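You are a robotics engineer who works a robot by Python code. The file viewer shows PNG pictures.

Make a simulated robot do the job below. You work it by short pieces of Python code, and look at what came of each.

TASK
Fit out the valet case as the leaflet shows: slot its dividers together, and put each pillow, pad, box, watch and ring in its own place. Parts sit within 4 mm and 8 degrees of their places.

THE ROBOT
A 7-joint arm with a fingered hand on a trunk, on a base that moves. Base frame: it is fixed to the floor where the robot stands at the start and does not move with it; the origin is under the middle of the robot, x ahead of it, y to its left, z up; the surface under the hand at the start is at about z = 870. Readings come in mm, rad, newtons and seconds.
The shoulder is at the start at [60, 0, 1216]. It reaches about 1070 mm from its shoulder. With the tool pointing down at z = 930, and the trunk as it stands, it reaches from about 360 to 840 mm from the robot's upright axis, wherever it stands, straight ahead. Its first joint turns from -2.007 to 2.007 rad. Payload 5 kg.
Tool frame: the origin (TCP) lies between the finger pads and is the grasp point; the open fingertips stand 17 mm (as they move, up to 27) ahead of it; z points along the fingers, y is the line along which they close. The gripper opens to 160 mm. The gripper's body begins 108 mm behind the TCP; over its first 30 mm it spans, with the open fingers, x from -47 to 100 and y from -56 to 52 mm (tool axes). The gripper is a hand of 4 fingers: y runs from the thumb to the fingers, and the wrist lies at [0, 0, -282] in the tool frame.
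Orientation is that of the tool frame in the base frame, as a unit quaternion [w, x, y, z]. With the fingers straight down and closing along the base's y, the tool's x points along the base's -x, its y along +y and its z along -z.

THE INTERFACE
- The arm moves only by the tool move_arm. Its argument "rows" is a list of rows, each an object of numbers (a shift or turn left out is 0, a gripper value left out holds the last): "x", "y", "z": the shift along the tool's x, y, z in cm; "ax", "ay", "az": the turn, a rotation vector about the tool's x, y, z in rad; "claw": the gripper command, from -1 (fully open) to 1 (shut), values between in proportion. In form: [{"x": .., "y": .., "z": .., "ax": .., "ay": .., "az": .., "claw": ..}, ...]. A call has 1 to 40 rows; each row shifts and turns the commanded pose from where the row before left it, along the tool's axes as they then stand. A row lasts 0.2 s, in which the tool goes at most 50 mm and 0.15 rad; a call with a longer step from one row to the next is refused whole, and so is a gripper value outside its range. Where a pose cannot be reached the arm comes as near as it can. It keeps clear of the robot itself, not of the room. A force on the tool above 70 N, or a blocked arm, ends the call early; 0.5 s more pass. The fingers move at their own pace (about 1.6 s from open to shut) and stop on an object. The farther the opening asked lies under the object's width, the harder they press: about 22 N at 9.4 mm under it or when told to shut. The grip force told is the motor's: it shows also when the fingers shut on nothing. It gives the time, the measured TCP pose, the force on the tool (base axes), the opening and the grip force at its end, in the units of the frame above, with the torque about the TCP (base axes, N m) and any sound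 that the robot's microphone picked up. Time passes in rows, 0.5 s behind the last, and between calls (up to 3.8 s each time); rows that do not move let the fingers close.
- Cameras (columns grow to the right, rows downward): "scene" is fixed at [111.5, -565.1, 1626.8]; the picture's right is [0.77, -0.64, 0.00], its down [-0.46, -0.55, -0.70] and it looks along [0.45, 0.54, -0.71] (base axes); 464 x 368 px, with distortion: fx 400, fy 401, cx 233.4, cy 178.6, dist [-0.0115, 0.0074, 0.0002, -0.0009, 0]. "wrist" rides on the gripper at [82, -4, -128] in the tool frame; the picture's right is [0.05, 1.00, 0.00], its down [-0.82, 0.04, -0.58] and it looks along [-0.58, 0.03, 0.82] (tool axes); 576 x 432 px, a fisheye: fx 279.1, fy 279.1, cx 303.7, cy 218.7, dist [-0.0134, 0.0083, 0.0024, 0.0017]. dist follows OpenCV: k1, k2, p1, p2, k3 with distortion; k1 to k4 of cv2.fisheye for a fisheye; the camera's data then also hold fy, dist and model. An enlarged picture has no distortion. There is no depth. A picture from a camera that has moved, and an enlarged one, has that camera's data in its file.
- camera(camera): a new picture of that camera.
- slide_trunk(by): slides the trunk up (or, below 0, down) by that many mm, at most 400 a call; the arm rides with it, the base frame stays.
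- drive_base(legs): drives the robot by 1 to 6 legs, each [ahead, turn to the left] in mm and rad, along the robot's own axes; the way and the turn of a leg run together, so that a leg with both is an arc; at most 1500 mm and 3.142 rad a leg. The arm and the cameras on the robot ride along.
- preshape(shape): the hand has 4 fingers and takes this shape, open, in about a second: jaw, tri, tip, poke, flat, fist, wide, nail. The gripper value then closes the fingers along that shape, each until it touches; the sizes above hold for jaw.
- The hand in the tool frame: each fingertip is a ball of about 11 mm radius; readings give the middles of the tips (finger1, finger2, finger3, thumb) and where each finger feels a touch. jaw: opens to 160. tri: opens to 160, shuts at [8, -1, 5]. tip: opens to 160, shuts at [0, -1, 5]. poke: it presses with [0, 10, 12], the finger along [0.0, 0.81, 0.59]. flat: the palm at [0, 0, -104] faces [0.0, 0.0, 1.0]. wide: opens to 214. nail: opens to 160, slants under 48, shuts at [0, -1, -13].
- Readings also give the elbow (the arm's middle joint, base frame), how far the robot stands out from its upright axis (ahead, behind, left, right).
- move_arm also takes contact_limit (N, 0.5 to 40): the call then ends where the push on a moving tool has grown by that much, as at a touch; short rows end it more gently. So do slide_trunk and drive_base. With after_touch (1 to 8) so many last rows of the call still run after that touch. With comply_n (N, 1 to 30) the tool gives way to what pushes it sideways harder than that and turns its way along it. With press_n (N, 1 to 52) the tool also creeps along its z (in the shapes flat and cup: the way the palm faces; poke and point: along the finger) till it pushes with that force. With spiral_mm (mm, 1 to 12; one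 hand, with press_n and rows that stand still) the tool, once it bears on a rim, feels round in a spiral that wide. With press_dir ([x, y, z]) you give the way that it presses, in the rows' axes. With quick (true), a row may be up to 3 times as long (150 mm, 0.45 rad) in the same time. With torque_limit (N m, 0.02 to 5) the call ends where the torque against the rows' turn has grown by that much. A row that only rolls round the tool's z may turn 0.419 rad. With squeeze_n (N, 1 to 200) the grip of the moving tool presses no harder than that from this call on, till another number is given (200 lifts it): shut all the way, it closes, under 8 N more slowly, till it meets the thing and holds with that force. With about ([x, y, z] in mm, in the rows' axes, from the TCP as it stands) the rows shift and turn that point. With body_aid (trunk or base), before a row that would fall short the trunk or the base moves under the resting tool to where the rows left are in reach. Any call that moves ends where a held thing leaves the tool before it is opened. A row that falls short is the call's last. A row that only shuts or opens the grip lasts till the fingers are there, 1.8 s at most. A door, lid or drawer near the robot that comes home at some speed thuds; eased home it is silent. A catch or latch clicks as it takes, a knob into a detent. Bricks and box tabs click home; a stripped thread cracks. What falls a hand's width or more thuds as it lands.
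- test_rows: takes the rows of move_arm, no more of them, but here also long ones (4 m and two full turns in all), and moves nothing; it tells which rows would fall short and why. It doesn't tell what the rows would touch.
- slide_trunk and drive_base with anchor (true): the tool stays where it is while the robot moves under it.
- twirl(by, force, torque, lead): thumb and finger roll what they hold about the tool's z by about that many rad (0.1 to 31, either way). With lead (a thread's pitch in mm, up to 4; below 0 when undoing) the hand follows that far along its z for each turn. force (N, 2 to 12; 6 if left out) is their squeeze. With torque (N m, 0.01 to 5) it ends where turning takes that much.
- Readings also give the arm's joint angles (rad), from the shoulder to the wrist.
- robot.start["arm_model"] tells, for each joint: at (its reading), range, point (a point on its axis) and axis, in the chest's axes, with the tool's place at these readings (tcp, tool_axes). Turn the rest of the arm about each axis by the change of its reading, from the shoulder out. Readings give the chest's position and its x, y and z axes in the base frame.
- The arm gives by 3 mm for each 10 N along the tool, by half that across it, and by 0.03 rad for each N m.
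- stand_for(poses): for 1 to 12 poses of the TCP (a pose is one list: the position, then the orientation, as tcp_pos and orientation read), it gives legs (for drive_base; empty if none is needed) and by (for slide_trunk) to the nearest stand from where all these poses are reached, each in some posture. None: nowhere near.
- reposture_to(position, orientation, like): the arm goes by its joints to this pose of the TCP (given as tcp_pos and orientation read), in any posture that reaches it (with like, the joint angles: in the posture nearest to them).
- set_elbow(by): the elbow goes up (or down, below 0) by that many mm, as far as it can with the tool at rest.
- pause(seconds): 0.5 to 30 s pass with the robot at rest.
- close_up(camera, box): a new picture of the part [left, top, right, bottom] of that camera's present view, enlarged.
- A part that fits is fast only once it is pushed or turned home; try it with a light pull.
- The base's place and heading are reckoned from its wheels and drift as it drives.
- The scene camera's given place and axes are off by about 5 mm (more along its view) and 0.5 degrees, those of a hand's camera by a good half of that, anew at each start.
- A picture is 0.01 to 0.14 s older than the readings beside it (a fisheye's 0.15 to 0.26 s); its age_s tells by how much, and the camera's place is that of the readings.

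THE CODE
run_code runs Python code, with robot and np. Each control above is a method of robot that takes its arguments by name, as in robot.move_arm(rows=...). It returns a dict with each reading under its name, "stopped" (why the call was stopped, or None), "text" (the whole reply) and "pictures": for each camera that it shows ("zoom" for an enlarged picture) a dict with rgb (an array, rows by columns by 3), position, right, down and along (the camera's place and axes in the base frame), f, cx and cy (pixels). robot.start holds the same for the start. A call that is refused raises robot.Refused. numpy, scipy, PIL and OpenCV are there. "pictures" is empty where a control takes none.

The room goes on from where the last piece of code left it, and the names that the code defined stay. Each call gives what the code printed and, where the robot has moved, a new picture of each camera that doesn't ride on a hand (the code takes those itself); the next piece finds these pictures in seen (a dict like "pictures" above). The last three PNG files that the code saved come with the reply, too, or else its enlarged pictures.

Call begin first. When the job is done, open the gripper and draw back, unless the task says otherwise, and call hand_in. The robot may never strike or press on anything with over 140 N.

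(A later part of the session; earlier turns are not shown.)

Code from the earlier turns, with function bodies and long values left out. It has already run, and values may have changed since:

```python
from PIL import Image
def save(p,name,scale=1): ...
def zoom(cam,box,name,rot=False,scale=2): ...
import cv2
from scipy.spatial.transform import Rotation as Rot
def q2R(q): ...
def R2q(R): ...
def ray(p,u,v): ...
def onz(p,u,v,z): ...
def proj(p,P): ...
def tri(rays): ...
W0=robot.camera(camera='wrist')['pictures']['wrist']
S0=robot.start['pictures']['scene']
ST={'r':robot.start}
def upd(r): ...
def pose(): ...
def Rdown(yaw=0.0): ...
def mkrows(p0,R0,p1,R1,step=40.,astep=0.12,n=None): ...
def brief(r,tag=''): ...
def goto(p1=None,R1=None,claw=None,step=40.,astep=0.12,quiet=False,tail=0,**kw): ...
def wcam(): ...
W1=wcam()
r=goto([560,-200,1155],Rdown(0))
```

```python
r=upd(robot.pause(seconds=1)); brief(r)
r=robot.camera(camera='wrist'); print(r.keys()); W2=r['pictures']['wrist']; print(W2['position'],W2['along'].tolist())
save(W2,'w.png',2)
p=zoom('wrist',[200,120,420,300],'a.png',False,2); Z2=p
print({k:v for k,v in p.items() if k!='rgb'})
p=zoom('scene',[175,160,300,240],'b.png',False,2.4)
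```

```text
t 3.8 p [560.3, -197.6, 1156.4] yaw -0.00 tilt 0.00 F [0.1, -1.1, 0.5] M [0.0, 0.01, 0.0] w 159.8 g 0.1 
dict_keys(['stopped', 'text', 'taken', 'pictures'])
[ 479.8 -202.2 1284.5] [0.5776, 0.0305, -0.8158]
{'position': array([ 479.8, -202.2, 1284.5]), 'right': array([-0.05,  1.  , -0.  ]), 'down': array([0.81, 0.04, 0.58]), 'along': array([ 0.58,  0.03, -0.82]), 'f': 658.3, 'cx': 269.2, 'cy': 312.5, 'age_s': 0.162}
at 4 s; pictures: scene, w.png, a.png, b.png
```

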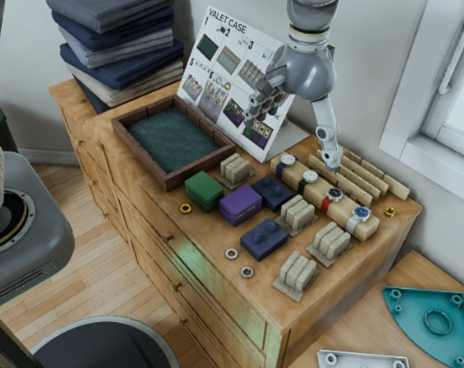

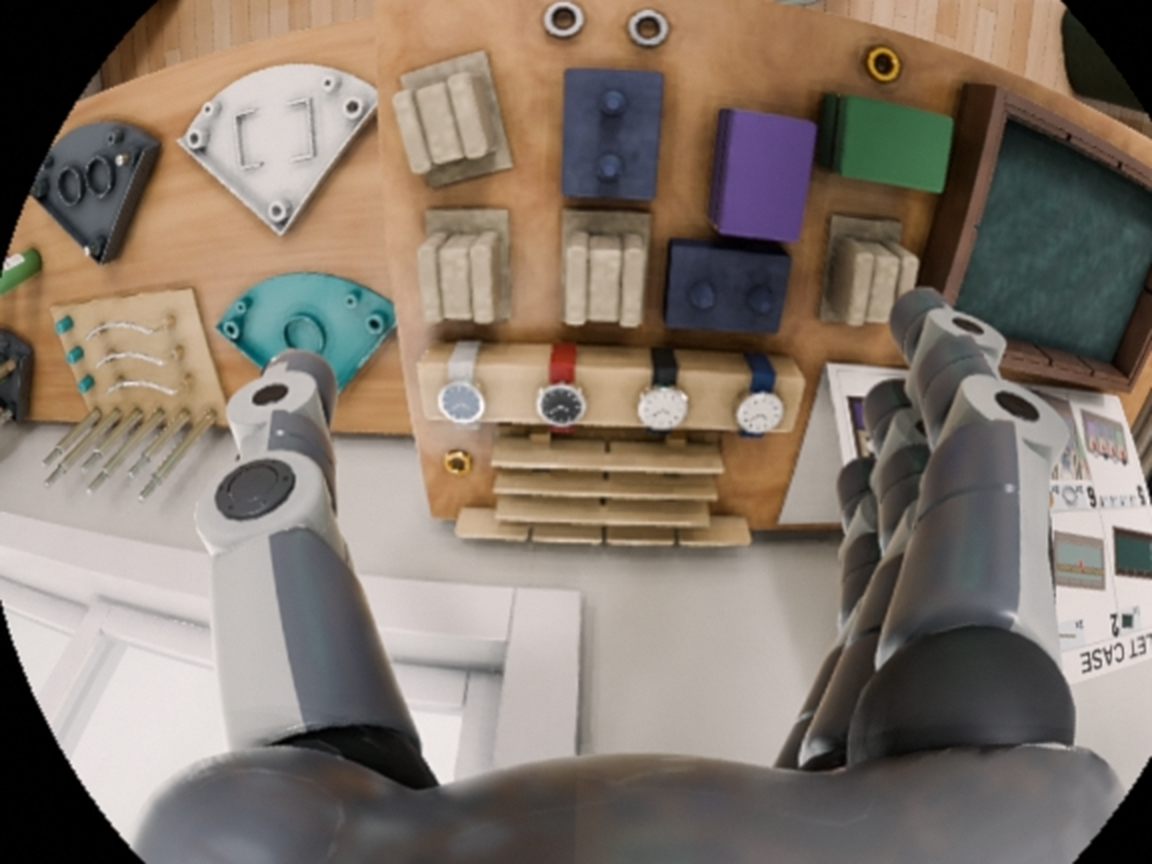

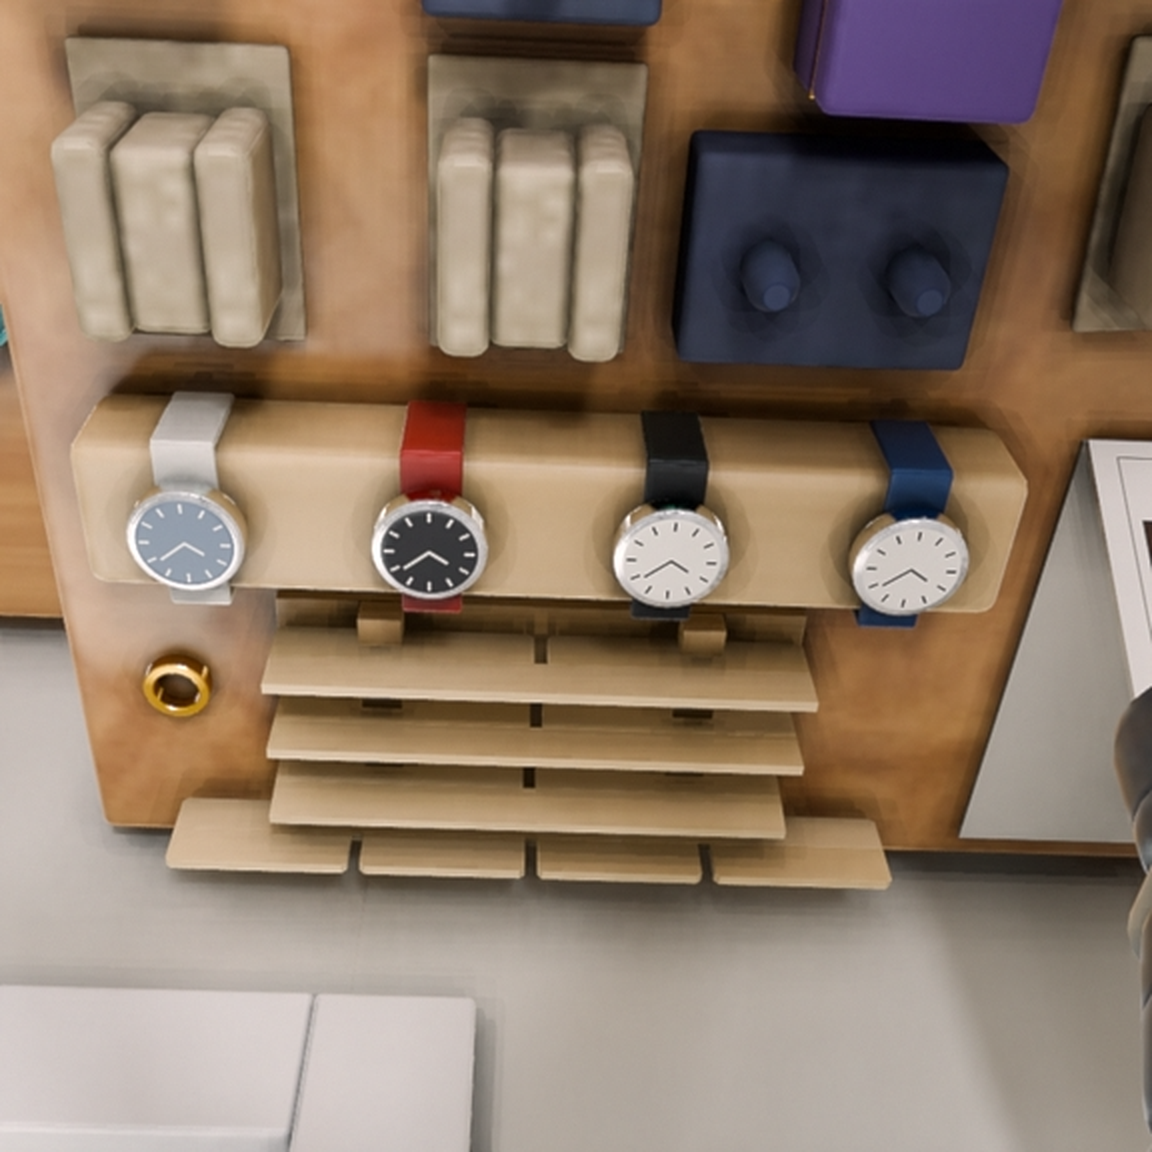

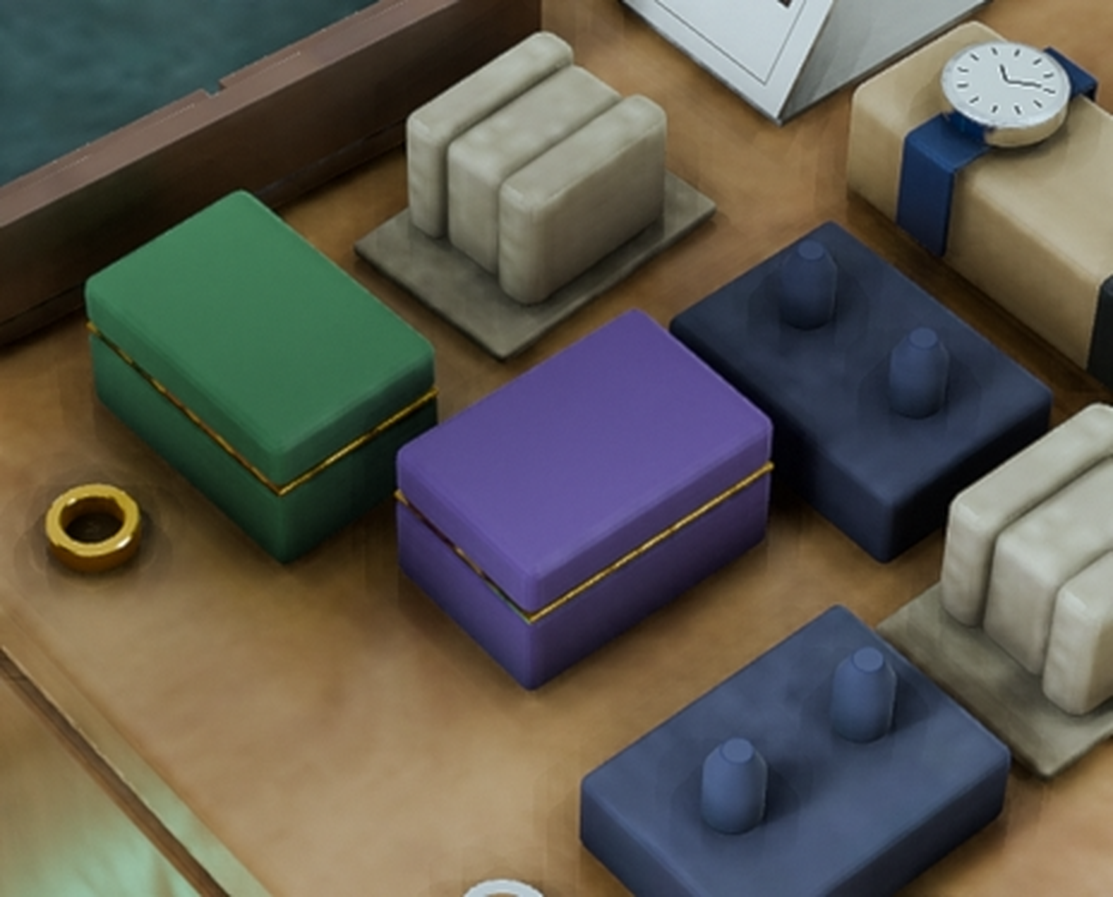

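```python
print('corner',onz(Z2,106/2,823/2,870),'wallgap',onz(Z2,1100/2,856/2,870))
print('long top',onz(Z2,168/2,866/2,912),onz(Z2,890/2,885/2,912))
print('short top',onz(Z2,262/2,693/2,912),onz(Z2,817/2,711/2,912))
CMD={'p':np.array([559.9,-197.8,1156.7]),'R':Rdown(0)}
def run(rows,**kw):
    # runs rows, tracks commanded pose
    r=upd(robot.move_arm(rows=rows,**kw))
    if r['stopped'] or any(k in kw for k in ('press_n','comply_n','spiral_mm')):
        CMD['p'],CMD['R']=pose()
    else:
        p,R=CMD['p'].copy(),CMD['R'].copy()
        for w in rows:
            p=p+R@np.array([w.get('x',0),w.get('y',0),w.get('z',0)])*10
            R=R@Rot.from_rotvec([w.get('ax',0),w.get('ay',0),w.get('az',0)]).as_matrix()
        CMD['p'],CMD['R']=p,R
    return r
def goto(p1=None,R1=None,claw=None,step=30.,astep=0.12,quiet=False,tail=1,**kw):
    p0,R0=CMD['p'],CMD['R']
    if p1 is None: p1=p0
    if R1 is None: R1=R0
    rows=mkrows(p0,R0,p1,R1,step,astep)
    if claw is not None: rows[0]['claw']=float(claw)
    rows+= [dict(x=0.) for _ in range(tail)]
    while rows:
        r=run(rows[:40],**kw); rows=rows[40:]
        if r['stopped']: break
    if not quiet or r['stopped']: brief(r)
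    return r
def settle(t=0.6,quiet=True):
    r=upd(robot.pause(seconds=t))
    if not quiet: brief(r)
    return r
def test(p1,R1,p0=None,R0=None):
    if p0 is None: p0,R0=CMD['p'],CMD['R']
    r=robot.test_rows(rows=mkrows(p0,R0,p1,R1,45,0.14)); print(r['text'])
test([800,-150,930],Rdown(0)); test([800,-150,930],Rdown(90)); test([800,-150,930],Rdown(-90)); test([450,-150,930],Rdown(180))
```

```text
corner [ 887.81 -367.69  870.  ] wallgap [884.85  67.04 870.  ]
long top [ 868.88 -329.47  912.  ] [864.4  -39.91 912.  ]
short top [ 778.74 -286.05  912.  ] [776.48 -85.08 912.  ]
every row is in reach
fingertips at the last pose, as now bent (base frame): [[770.0, -61.0, 923.0], [800.0, -61.0, 923.0], [830.0, -60.0, 923.0], [801.0, -242.0, 926.0]]
would fall short: row 10, 11, 12 (row 10: joint 7 at its end (1 is at the shoulder); short by 22.0 mm and 0.105 rad; another posture of the arm reaches the last pose; with body_aid the robot looks for a place from which the rows are in reach)
fingertips at the last pose, as now bent (base frame): [[710.0, -181.0, 923.0], [710.0, -151.0, 923.0], [710.0, -121.0, 923.0], [892.0, -150.0, 925.0]]
every row is in reach
fingertips at the last pose, as now bent (base frame): [[890.0, -120.0, 923.0], [890.0, -150.0, 923.0], [890.0, -180.0, 923.0], [708.0, -151.0, 925.0]]
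would fall short: row 11, 12, 13, 14, 15, 16, 17, 18, 19, 20, 21, 22, 23 (row 11: joint 7 at its end (1 is at the shoulder); short by 3.0 mm and 0.052 rad; another posture of the arm reaches the last pose; with body_aid the robot looks for a place from which the rows are in reach)
fingertips at the last pose, as now bent (base frame): [[481.0, -241.0, 923.0], [451.0, -242.0, 923.0], [421.0, -242.0, 923.0], [450.0, -60.0, 924.0]]
at 4 s; pictures: scene
```

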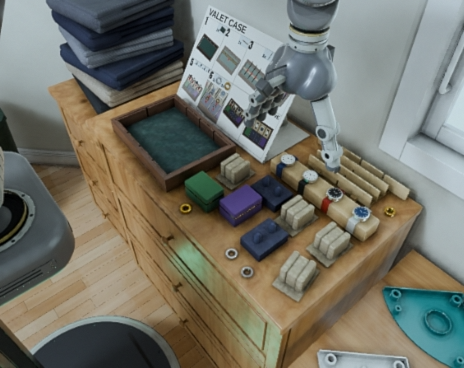

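```python
VIEWS=[]
def zpic(box,cam='wrist'):
    return robot.close_up(camera=cam,box=box)['pictures']['zoom']
def view(p,yaw):
    r=goto(p,Rdown(yaw),quiet=True); r=settle(1.0); brief(r)
    W=wcam(); Z=zpic([200,20,420,240]); Z2=zpic([200,160,420,380])
    VIEWS.append(dict(W=W,Z=Z,Z2=Z2,r=r,cp=CMD['p'].copy(),cR=CMD['R'].copy()))
    print('   cam-cmd',CMD['R'].T@(W['position']-CMD['p']),'zoom',Z['position']-W['position'])
view([640,-220,1060],0)
view([520,-120,1060],0)
view([520,-200,1080],30)
view([540,-120,1060],-45)
view([600,-100,1070],-90)
save(VIEWS[0]['W'],'a.png',2); save(VIEWS[-1]['W'],'b.png',2)
```

```text
t 6.3 p [640.5, -220.8, 1060.3] yaw -0.00 tilt 0.23 F [-0.3, 0.1, 0.0] M [0.0, -0.01, -0.04] w 159.8 g 0.2 
   cam-cmd [  81.4   -5.5 -128. ] zoom [0. 0. 0.]
 t 9.0 p [520.2, -121.2, 1058.9] yaw -0.00 tilt 0.23 F [-0.2, -0.4, -0.1] M [0.02, -0.01, -0.02] w 159.8 g 0.0 
   cam-cmd [  82.8   -4.4 -126.8] zoom [0. 0. 0.]
 t 11.3 p [520.5, -200.1, 1079.4] yaw 29.80 tilt 0.23 F [-0.1, -0.1, -0.5] M [0.0, -0.01, -0.01] w 159.8 g 0.0 
   cam-cmd [  81.12   -3.51 -127.5 ] zoom [0. 0. 0.]
 t 15.1 p [541.2, -120.9, 1059.7] yaw -44.77 tilt 0.11 F [0.5, -0.4, 0.1] M [0.02, 0.03, 0.01] w 159.8 g 0.0 
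   cam-cmd [  82.38   -4.17 -126.5 ] zoom [0. 0. 0.]
 t 18.1 p [601.2, -99.8, 1068.8] yaw -90.00 tilt 0.26 F [0.5, -0.2, 0.3] M [-0.01, -0.01, 0.01] w 159.8 g 0.1 
   cam-cmd [  82.9   -5.6 -128.3] zoom [0. 0. 0.]
at 18 s; pictures: scene, a.png, b.png
```

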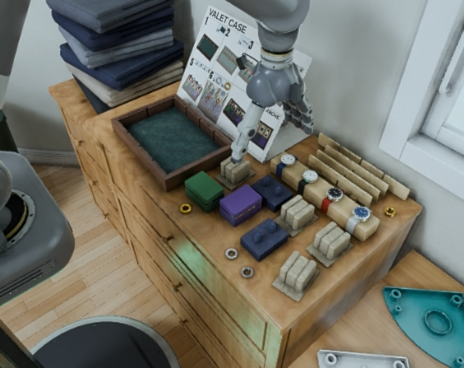

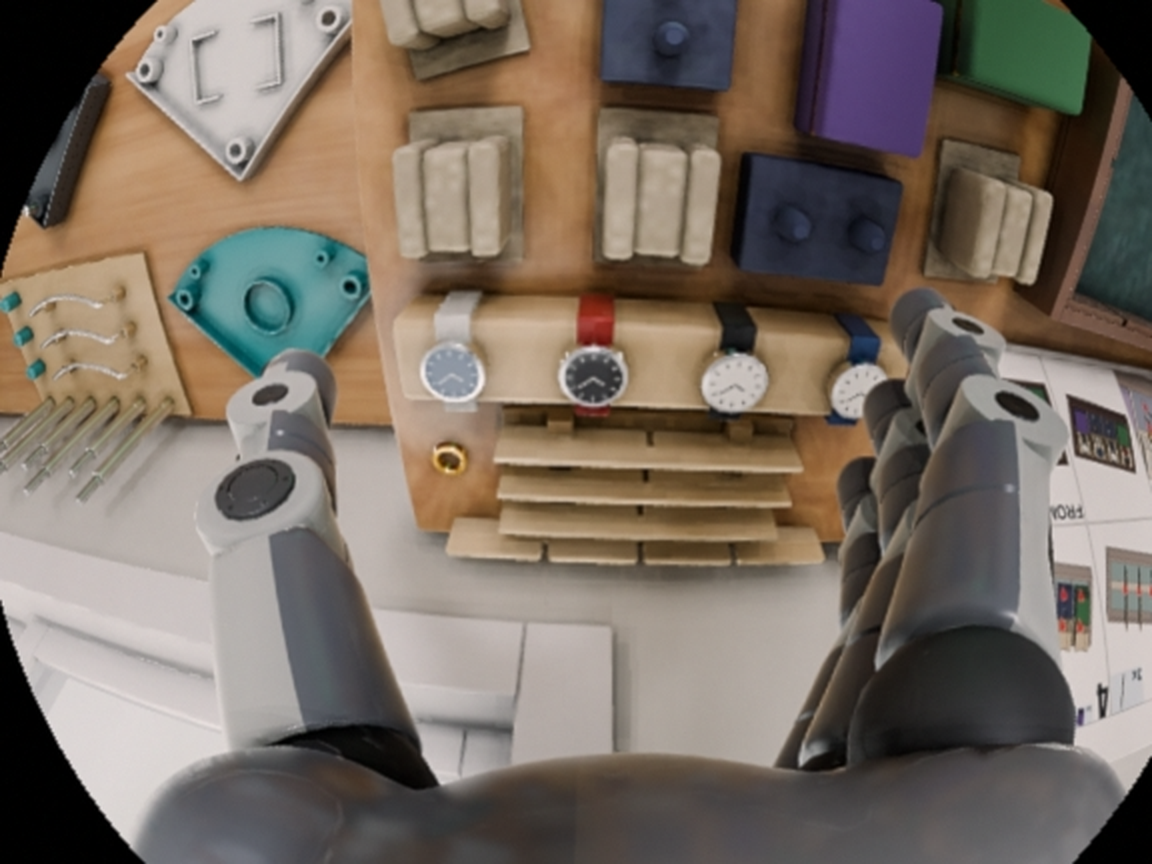

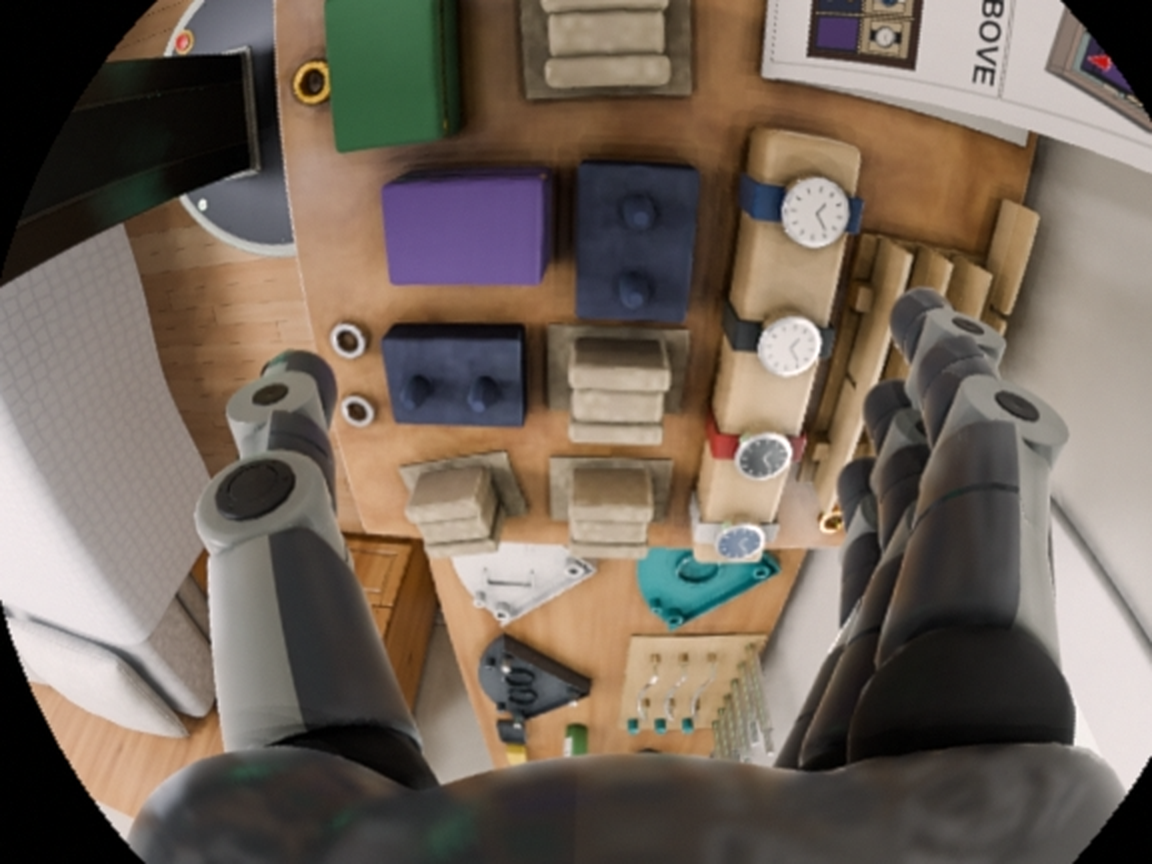

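```python
view([620,-170,1070],-135)
view([560,-180,1070],-180)
view([560,-200,1080],-225)
view([560,-220,1080],-270)
save(VIEWS[-3]['W'],'a.png',2); save(VIEWS[-1]['W'],'b.png',2)
print(ST['r']['text'])
```

```text
t 20.9 p [620.1, -168.8, 1069.2] yaw -134.82 tilt 0.36 F [0.1, 1.4, -0.4] M [-0.03, 0.01, 0.0] w 159.8 g 0.2 
   cam-cmd [  82.02   -4.53 -126.8 ] zoom [0. 0. 0.]
 t 23.9 p [559.8, -180.0, 1069.7] yaw -179.89 tilt 0.36 F [0.6, 0.3, -0.1] M [0.02, 0.03, -0.01] w 159.8 g 0.0 
   cam-cmd [  82.8   -5.4 -127.2] zoom [0. 0. 0.]
 t 26.7 p [560.8, -199.9, 1079.6] yaw 135.08 tilt 0.41 F [0.0, -0.3, -0.7] M [0.02, -0.02, 0.02] w 159.8 g 0.1 
   cam-cmd [  80.26   -3.75 -126.6 ] zoom [0. 0. 0.]
 t 29.5 p [560.5, -219.1, 1080.4] yaw 90.16 tilt 0.26 F [0.4, 0.4, 0.0] M [0.0, -0.03, 0.01] w 159.8 g 0.0 
   cam-cmd [  80.6   -4.7 -126.8] zoom [0. 0. 0.]
clock: 29.5
tcp_pos: [560.5, -219.1, 1080.4]
orientation: [0.002, 0.708, -0.706, -0.001]
wrist_force: [0.4, 0.4, 0.0]
mean force: [-0.14, -0.05, -0.04]
moment: [0.0, -0.03, 0.01]
width: 159.8
grasp_force: 0.0
shape: jaw
fingertips: [[29.8, 90.5, 5.5], [-0.5, 89.5, 6.0], [-29.7, 90.1, 6.1], [-0.4, -92.1, 3.8]]
joint angles: [-0.394, 0.742, -1.14, 1.731, 0.339, 1.375, 1.791]
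elbow: [326.7, 69.9, 1491.3]
trunk travel left (down, up): [-825.0, 165.0]
robot x, y, heading: [1.6, 2.1, -0.002]
stands out: [669.0, 302.0, 345.0, 345.0]
chest position: [1.2, 0.7, 1216.6]
chest axes: [[1.0, 0.0, -0.0001], [0.0, 1.0, 0.0], [0.0001, 0.0, 1.0]]
at 29 s; pictures: scene, a.png, b.png
```

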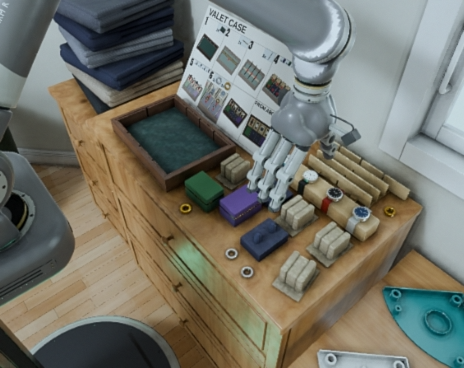

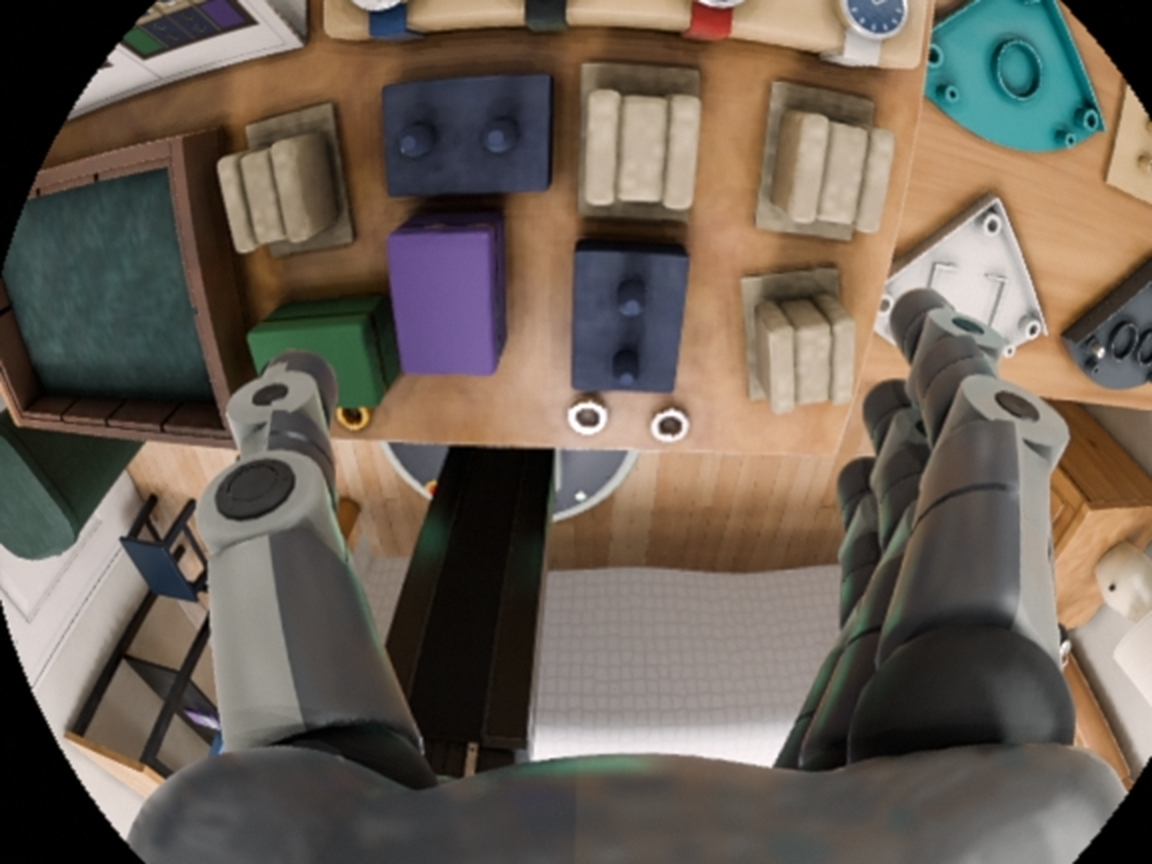

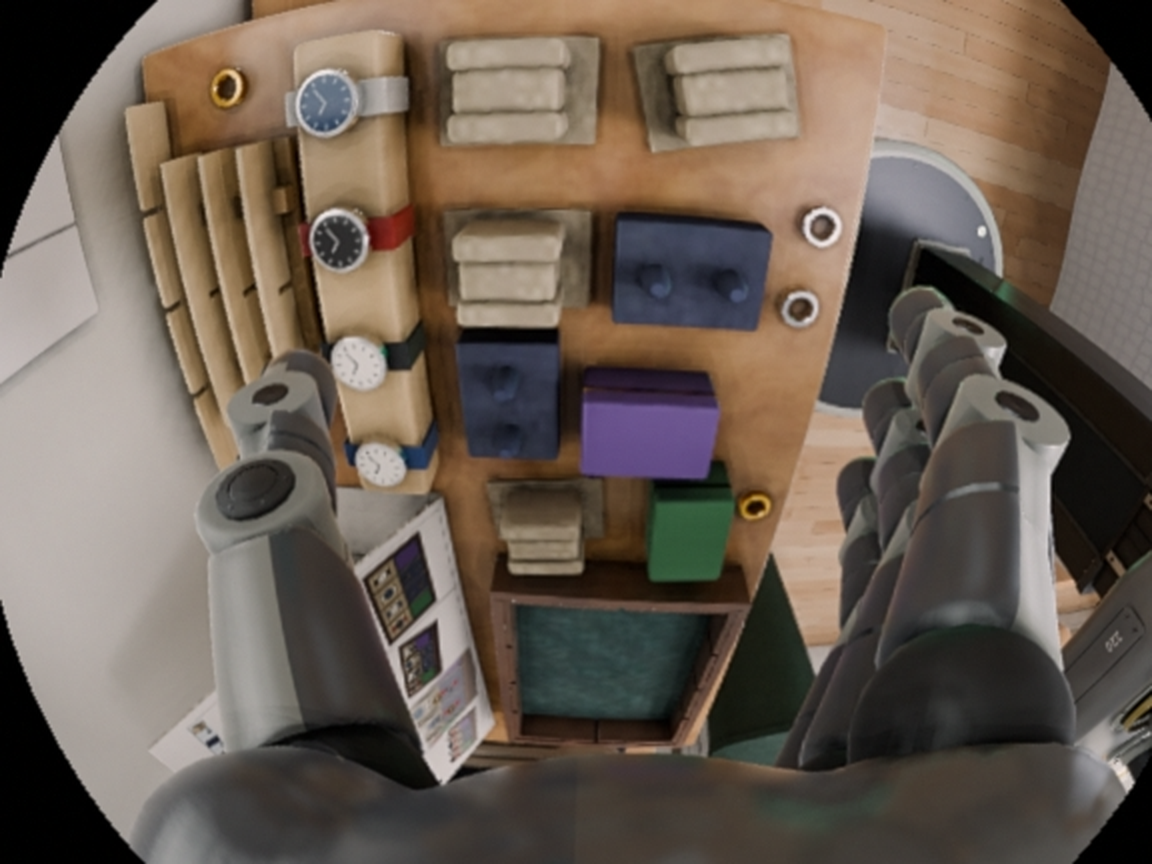

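```python
from scipy.optimize import least_squares
def ortho(p,z,x0,x1,y0,y1,s=2.):
    # top view as the robot sees it: up = +x, left = +y
    xs=x1-(np.arange(int((x1-x0)*s))+.5)/s; ys=y1-(np.arange(int((y1-y0)*s))+.5)/s
    X,Y=np.meshgrid(xs,ys,indexing='ij')
    P=np.stack([X.ravel(),Y.ravel(),np.full(X.size,z)],1)
    uv=proj(p,P).astype(np.float32)
    behind=((P-p['position'])@p['along']<=1)
    uv[behind]=-100
    mx=uv[:,0].reshape(X.shape); my=uv[:,1].reshape(X.shape)
    img=cv2.remap(np.asarray(p['rgb']).astype(np.uint8),mx,my,cv2.INTER_CUBIC)
    return img,mx,my
handmask=np.full((432,576),255,np.uint8)
for poly in ([(185,500),(220,390),(270,340),(325,345),(345,380),(350,540),(450,780),(440,864),(110,864),(210,730)],[(880,310),(915,275),(1010,320),(1080,420),(1085,730),(1152,864),(760,864),(770,760),(830,610),(830,470),(860,380)],[(200,740),(1152,730),(1152,864),(0,864)]):
    cv2.fillPoly(handmask,[(np.array(poly)/2).astype(np.int32)],0)
yy,xx=np.mgrid[:432,:576]; handmask[np.hypot(xx-303.7,yy-218.7)>280]=0
PICS=[W0,W2]+[v['W'] for v in VIEWS]
sift=cv2.SIFT_create(contrastThreshold=0.015)
FE=[]
for p in PICS:
    img,mx,my=ortho(p,885,390,890,-370,400,1.5)
    m=cv2.remap(handmask,mx,my,cv2.INTER_NEAREST); m=cv2.erode(m,np.ones((11,11),np.uint8))
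    kp,de=sift.detectAndCompute(cv2.cvtColor(img,cv2.COLOR_RGB2GRAY),m)
    pts=np.array([k.pt for k in kp]); P=np.stack([890-(pts[:,1]+.5)/1.5,400-(pts[:,0]+.5)/1.5,np.full(len(pts),885.)],1)
    d=P-p['position']; d/=np.linalg.norm(d,axis=1)[:,None]
    C=np.stack([p['right'],p['down'],p['along']],1)
    FE.append(dict(P=P,dc=d@C,de=de,C=C,o=np.array(p['position']),size=np.array([k.size for k in kp])))
print([len(f['P']) for f in FE])
bf=cv2.BFMatcher()
MT=[]
for i in range(len(FE)):
  for j in range(i+1,len(FE)):
    ms=bf.knnMatch(FE[i]['de'],FE[j]['de'],k=2); n=0
    for a,b in ms:
        if a.distance<0.8*b.distance and FE[i]['size'][a.queryIdx]<25:
            di=FE[i]['C']@FE[i]['dc'][a.queryIdx]; dj=FE[j]['C']@FE[j]['dc'][a.trainIdx]
            P,e=tri([(FE[i]['o'],di),(FE[j]['o'],dj)])
            if e[0]<4 and 855<P[2]<940: MT.append((i,j,a.queryIdx,a.trainIdx,P)); n+=1
    print(i,j,n,end=' | ')
print(len(MT))
```

```text
[1418, 1068, 1002, 1018, 1050, 1129, 1124, 1089, 826, 1255, 1094]
0 1 27 | 0 2 6 | 0 3 42 | 0 4 7 | 0 5 67 | 0 6 28 | 0 7 8 | 0 8 5 | 0 9 5 | 0 10 6 | 1 2 108 | 1 3 91 | 1 4 124 | 1 5 45 | 1 6 26 | 1 7 11 | 1 8 28 | 1 9 43 | 1 10 56 | 2 3 21 | 2 4 48 | 2 5 25 | 2 6 14 | 2 7 19 | 2 8 37 | 2 9 71 | 2 10 84 | 3 4 61 | 3 5 84 | 3 6 27 | 3 7 12 | 3 8 14 | 3 9 20 | 3 10 15 | 4 5 58 | 4 6 12 | 4 7 6 | 4 8 14 | 4 9 38 | 4 10 65 | 5 6 34 | 5 7 18 | 5 8 8 | 5 9 6 | 5 10 20 | 6 7 38 | 6 8 13 | 6 9 14 | 6 10 9 | 7 8 77 | 7 9 32 | 7 10 15 | 8 9 62 | 8 10 33 | 9 10 96 | 1953
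at 29 s; pictures: none, as the robot has not moved
```

```python
I=np.array([m[0] for m in MT]);J=np.array([m[1] for m in MT])
DI=np.array([FE[m[0]]['dc'][m[2]] for m in MT]);DJ=np.array([FE[m[1]]['dc'][m[3]] for m in MT])
Cs=np.array([f['C'] for f in FE]); Os=np.array([f['o'] for f in FE]); N=len(FE)
def resid(x,per=True,sp=0.5,sa=0.002):
    dR=Rot.from_rotvec(x[:3]).as_matrix(); dt=x[3:6]
    C=Cs@dR; O=Os+Cs@dt
    if per:
        e=x[6:].reshape(N,6); C=Rot.from_rotvec(e[:,:3]).as_matrix()@C; O=O+e[:,3:]
    a=np.einsum('nij,nj->ni',C[I],DI); b=np.einsum('nij,nj->ni',C[J],DJ)
    n=np.cross(a,b); n/=np.linalg.norm(n,axis=1)[:,None]
    r=np.einsum('ni,ni->n',O[I]-O[J],n)
    return r
def f(x,sp=0.5,sa=0.002):
    r=resid(x)/0.5
    r=np.sign(r)*np.sqrt(2*np.log1p(r*r/2))*0.6
    e=x[6:].reshape(N,6)
    return np.concatenate([r,x[:3]/0.006,x[3:6]/3,(e[:,:3]/sa).ravel(),(e[:,3:]/sp).ravel()])
x0=np.zeros(6+6*N)
print('before',np.median(np.abs(resid(x0))))
s=least_squares(f,x0,x_scale=np.concatenate([[.003]*3,[1]*3]*(N+1)))
x=s.x; print('after',np.median(np.abs(resid(x))),'no per',np.median(np.abs(resid(x,False))))
cov=np.linalg.inv(s.jac.T@s.jac); sd=np.sqrt(np.diag(cov))
print('rot mrad',x[:3]*1000,sd[:3]*1000,'t',x[3:6],sd[3:6])
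e=x[6:].reshape(N,6); print(np.hstack([e[:,:3]*1000,e[:,3:]]))
for k,v in enumerate(VIEWS):
    print(v['cR'].T@(v['W']['position']+e[k+2,3:]-v['cp']), v['cR'].T@(v['W']['position']-v['cp']), v['W']['position']-v['r']['tcp_pos']-q2R(v['r']['orientation'])@[82,-4,-128])
```

```text
before 2.0116905897317103
after 0.4936420653772515 no per 1.1618319872396938
rot mrad [-2.13  1.68  1.78] [0.89 1.45 2.02] t [1.01 1.8  1.15] [0.32 1.76 2.46]
[[ 0.76  0.86 -1.04 -0.09 -0.06  0.01]
 [-0.    2.26 -0.66 -0.83  0.19 -0.25]
 [ 0.33  1.57 -0.57 -0.44  0.52 -0.5 ]
 [ 0.45 -0.43  0.36  0.78 -0.05 -0.18]
 [-0.88 -0.27  1.3   0.13 -0.3  -0.12]
 [-0.73 -1.92  0.05  0.21 -0.13  0.25]
 [-1.49 -0.58  2.84  0.35 -0.32 -0.25]
 [ 1.61  0.32 -0.38 -0.02  0.48  0.21]
 [-0.49  1.89 -0.89 -0.84 -0.29  0.09]
 [ 0.12 -1.02 -1.92  0.5  -0.01  0.48]
 [ 0.97 -0.11  0.83  0.25 -0.04  0.26]]
[  81.84   -4.98 -127.5 ] [  81.4   -5.5 -128. ] [ 0.1  -1.21 -0.31]
[  82.02   -4.45 -126.62] [  82.8   -4.4 -126.8] [-1.    0.29 -0.11]
[  81.16   -3.83 -127.38] [  81.12   -3.51 -127.5 ] [0.3  0.22 0.  ]
[  82.14   -4.11 -126.75] [  82.38   -4.17 -126.5 ] [-1.47  1.05 -1.14]
[  82.58   -5.25 -128.05] [  82.9   -5.6 -128.3] [-2.62  0.16  1.85]
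[  82.35   -4.88 -127.01] [  82.02   -4.53 -126.8 ] [-0.87 -1.51  0.12]
[  81.96   -5.11 -127.29] [  82.8   -5.4 -127.2] [ 1.27  0.47 -0.64]
[  80.62   -4.09 -127.08] [  80.26   -3.75 -126.6 ] [-2.11 -0.04 -1.47]
[  80.64   -4.95 -127.06] [  80.6   -4.7 -126.8] [-0.58  0.31 -1.7 ]
at 29 s; pictures: none, as the robot has not moved
```

```python
CAL={'r':x[:3].copy(),'t':x[3:6].copy()}
EV=e.copy()
def fix(p,e=None):
    q=dict(p); C=np.stack([p['right'],p['down'],p['along']],1)
    O=np.array(p['position'])+C@CAL['t']; C=C@Rot.from_rotvec(CAL['r']).as_matrix()
    if e is not None: C=Rot.from_rotvec(e[:3]).as_matrix()@C; O=O+e[3:]
    q.update(position=O,right=C[:,0],down=C[:,1],along=C[:,2]); return q
for k,v in enumerate(VIEWS):
    for n in ('W','Z','Z2'): v[n+'f']=fix(v[n],EV[k+2])
W0f=fix(W0,EV[0]); W2f=fix(W2,EV[1]); Z2f=fix(Z2,EV[1])
def gridimg(img,x0,x1,y0,y1,s,g=10,lab=20):
    img=img.copy(); ov=img.copy()
    for X in range(int(np.ceil(x0/g))*g,int(x1)+1,g):
        v=int(round((x1-X)*s-.5)); cv2.line(ov,(0,v),(img.shape[1],v),(0,255,255),1)
    for Y in range(int(np.ceil(y0/g))*g,int(y1)+1,g):
        u=int(round((y1-Y)*s-.5)); cv2.line(ov,(u,0),(u,img.shape[0]),(0,255,255),1)
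    img=cv2.addWeighted(img,.78,ov,.22,0)
    for X in range(int(np.ceil(x0/lab))*lab,int(x1)+1,lab):
        cv2.putText(img,str(X),(2,int((x1-X)*s)+4),cv2.FONT_HERSHEY_SIMPLEX,.42,(255,255,0),1,cv2.LINE_AA)
    for Y in range(int(np.ceil(y0/lab))*lab,int(y1)+1,lab):
        cv2.putText(img,str(Y),(int((y1-Y)*s)-14,12),cv2.FONT_HERSHEY_SIMPLEX,.42,(255,255,0),1,cv2.LINE_AA)
    return img
def top(p,z,x0,x1,y0,y1,s=3,name=None,g=10,lab=20):
    img=gridimg(ortho(p,z,x0,x1,y0,y1,s)[0],x0,x1,y0,y1,s,g,lab)
    if name: Image.fromarray(img).save(name)
    return img
save(VIEWS[0]['Z2'],'a.png',2)
ZA=robot.close_up(camera='wrist',box=[50,30,150,130])['pictures']['zoom']; ZAf=fix(ZA,EV[-1]); save(ZA,'b.png',2)
ZB=robot.close_up(camera='wrist',box=[30,100,190,260])['pictures']['zoom']; ZBf=fix(ZB,EV[-1]); save(ZB,'c.png',2)
print(ZA['position'],VIEWS[-1]['W']['position'])
```

```text
[ 564.7 -300.6 1206.8] [ 564.7 -300.6 1206.8]
at 29 s; pictures: a.png, b.png, c.png
```

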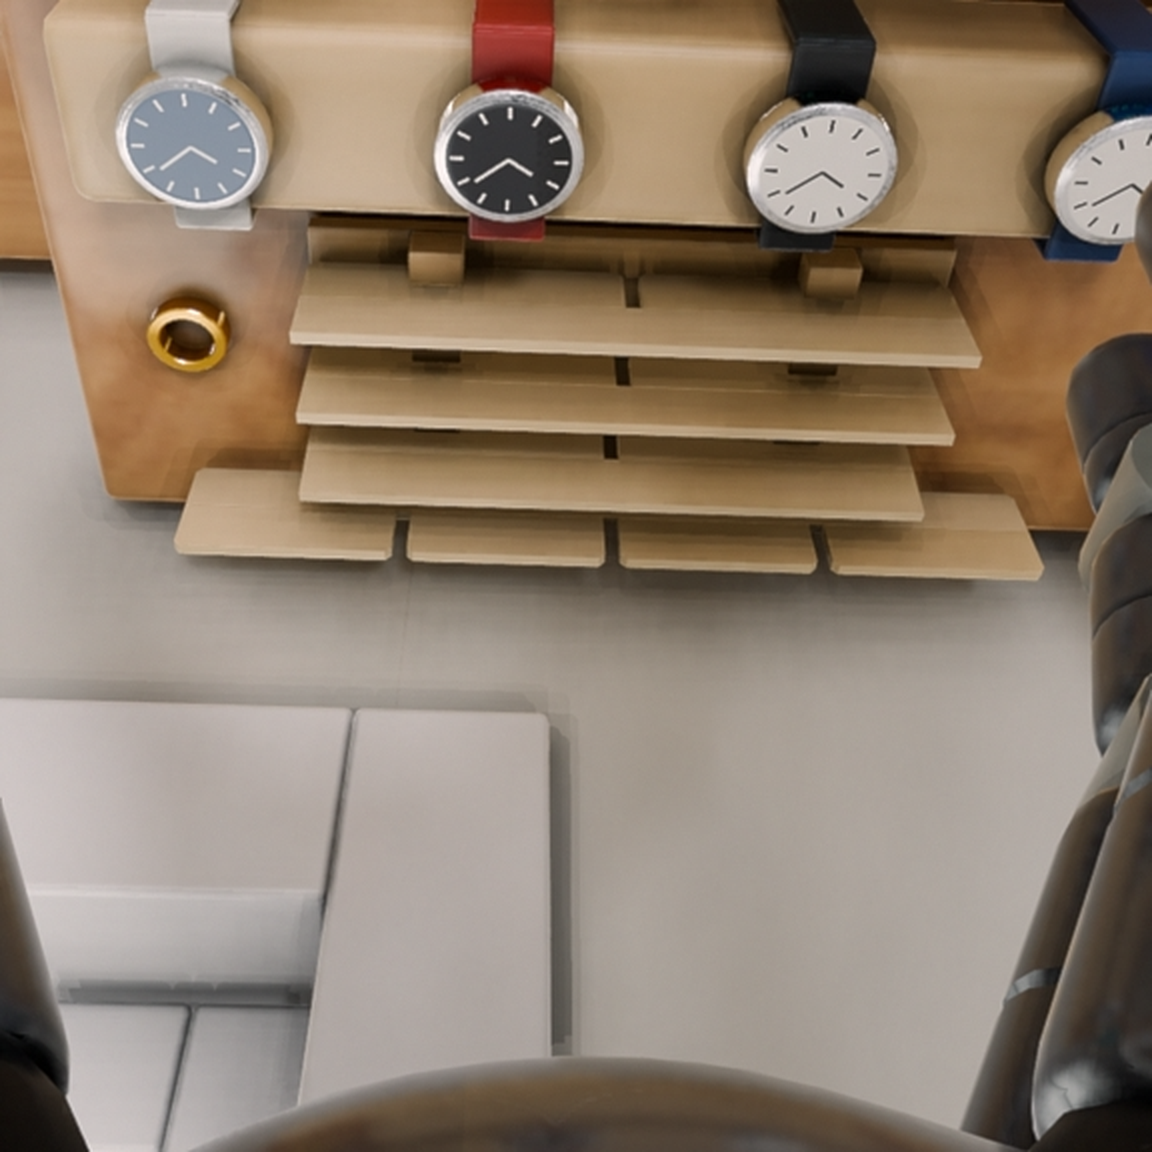

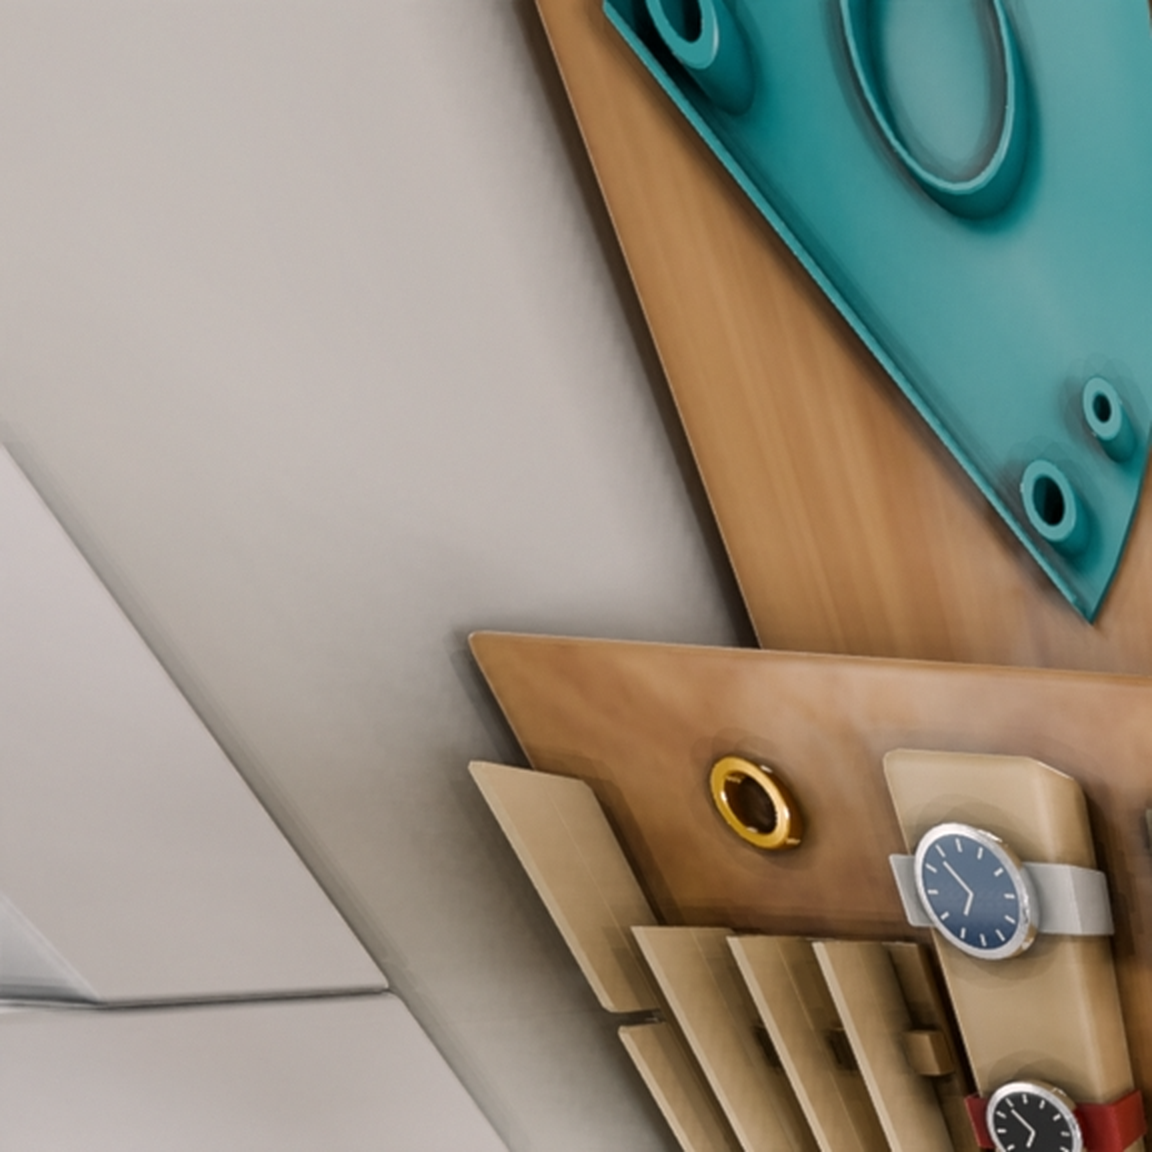

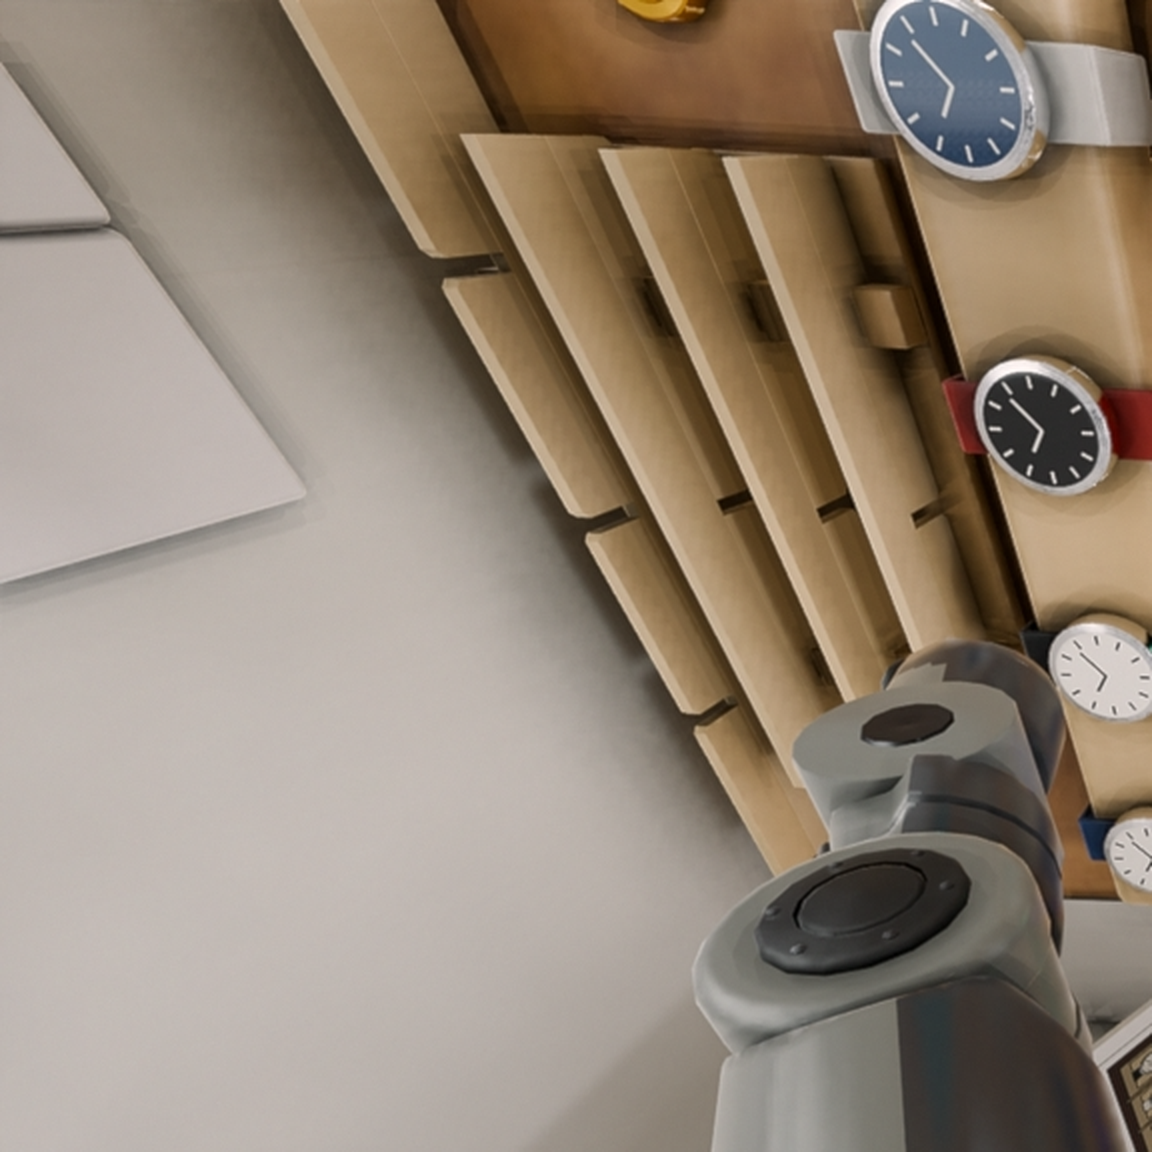

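```python
def r2(p,u,v,s=2): return ray(p,(u+.5)/s-.5,(v+.5)/s-.5)
def T(name,*obs):
    P,e=tri([r2(*o) for o in obs]); print(name,P,e); return P
def Oz(p,u,v,z,s=2): return onz(p,(u+.5)/s-.5,(v+.5)/s-.5,z)
a=VIEWS[0]['Z2f']
T('s1-',(a,290,343),(Z2f,262,693),(ZBf,722,156),(ZAf,812,942))
T('s1+',(a,979,367),(Z2f,817,711))
T('s2-',(a,295,422),(Z2f,267,758),(ZBf,598,149),(ZAf,727,937))
T('s2+',(a,953,445),(Z2f,803,775))
T('s3-',(a,299,501),(Z2f,270,823),(ZBf,460,134),(ZAf,631,926))
T('s3+',(a,922,521),(Z2f,785,838))
T('L-',(a,177,552),(Z2f,168,866),(ZAf,470,763))
T('L+',(a,1039,579),(Z2f,888,887))
T('Lmid notch -y side',(a,601,566),(Z2f,521,878),(ZBf,567,512))
T('L- bottom',(a,201,469),(Z2f,185,799),(ZAf,587,782))
T('win',(a,548,715),(Z2f,474,998),(ZBf,305,495))
T('win2',(a,355,711),(Z2f,315,995),(ZBf,110,226),(ZAf,388,991))
T('corner',(a,107,496),(Z2f,106,823),(ZAf,470,635))
T('ring',(a,188,337),(Z2f,176,689),(ZAf,750,803))
T('d1',(a,190,149),(Z2f,184,544),(ZAf,970,892),(ZBf,951,86))
T('d2',(a,508,160),(Z2f,429,552),(ZAf,1033,1130),(ZBf,1042,430))
T('d3',(a,822,172),(Z2f,671,561),(ZBf,1104,676))
T('d4',(a,1133,184),(Z2f,911,570))
T('notch1 top',(a,632,306),(Z2f,540,663),(ZBf,915,522))
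r=robot.preshape(shape='nail'); upd(r); print(r['text'])
```

```text
s1- [ 776.85 -284.17  913.64] [0.42, 0.94, 0.65, 0.6]
s1+ [777.23 -83.47 912.19] [0.16, 0.16]
s2- [ 805.95 -284.17  915.31] [0.39, 1.07, 0.42, 0.64]
s2+ [808.36 -83.3  912.02] [0.19, 0.19]
s3- [ 840.59 -285.51  913.62] [0.49, 1.02, 0.58, 0.78]
s3+ [842.93 -84.38 910.66] [0.01, 0.01]
L- [ 867.57 -327.63  912.49] [0.43, 0.71, 1.06]
L+ [868.1  -38.37 910.88] [0.11, 0.11]
Lmid notch -y side [ 869.7  -187.08  910.67] [0.02, 0.4, 0.42]
L- bottom [ 865.63 -328.26  875.73] [0.26, 0.74, 0.92]
win [ 893.59 -203.85  952.16] [0.08, 0.08, 0.15]
win2 [ 894.08 -265.13  952.46] [0.19, 0.29, 0.32, 0.18]
corner [ 885.06 -365.13  871.59] [0.23, 0.89, 1.06]
ring [ 805.97 -325.42  877.26] [0.45, 0.57, 0.12]
d1 [ 707.21 -301.81  926.73] [0.46, 0.76, 0.63, 0.6]
d2 [ 706.96 -223.94  925.56] [0.43, 0.81, 0.7, 0.64]
d3 [ 706.17 -145.97  926.78] [0.14, 0.39, 0.34]
d4 [705.56 -68.11 927.26] [0.24, 0.24]
notch1 top [ 770.01 -185.02  898.69] [0.46, 0.77, 0.61]
clock: 30.4
tcp_pos: [560.5, -219.2, 1080.4]
orientation: [0.002, 0.708, -0.706, -0.001]
wrist_force: [0.4, 0.0, 0.3]
moment: [-0.01, 0.03, 0.06]
width: 159.8
grasp_force: 0.0
shape: nail
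fingertips: [[29.8, 124.0, -14.4], [-0.5, 89.5, 6.0], [-30.3, 122.9, -13.5], [0.3, -93.6, 3.6]]
joint angles: [-0.394, 0.742, -1.14, 1.731, 0.339, 1.375, 1.791]
elbow: [326.7, 69.9, 1491.3]
trunk travel left (down, up): [-825.0, 165.0]
robot x, y, heading: [1.6, 2.1, -0.002]
stands out: [669.0, 302.0, 345.0, 345.0]
chest position: [1.2, 0.7, 1216.6]
chest axes: [[1.0, 0.0, -0.0001], [0.0, 1.0, 0.0], [0.0001, 0.0, 1.0]]
at 30 s; pictures: scene
```

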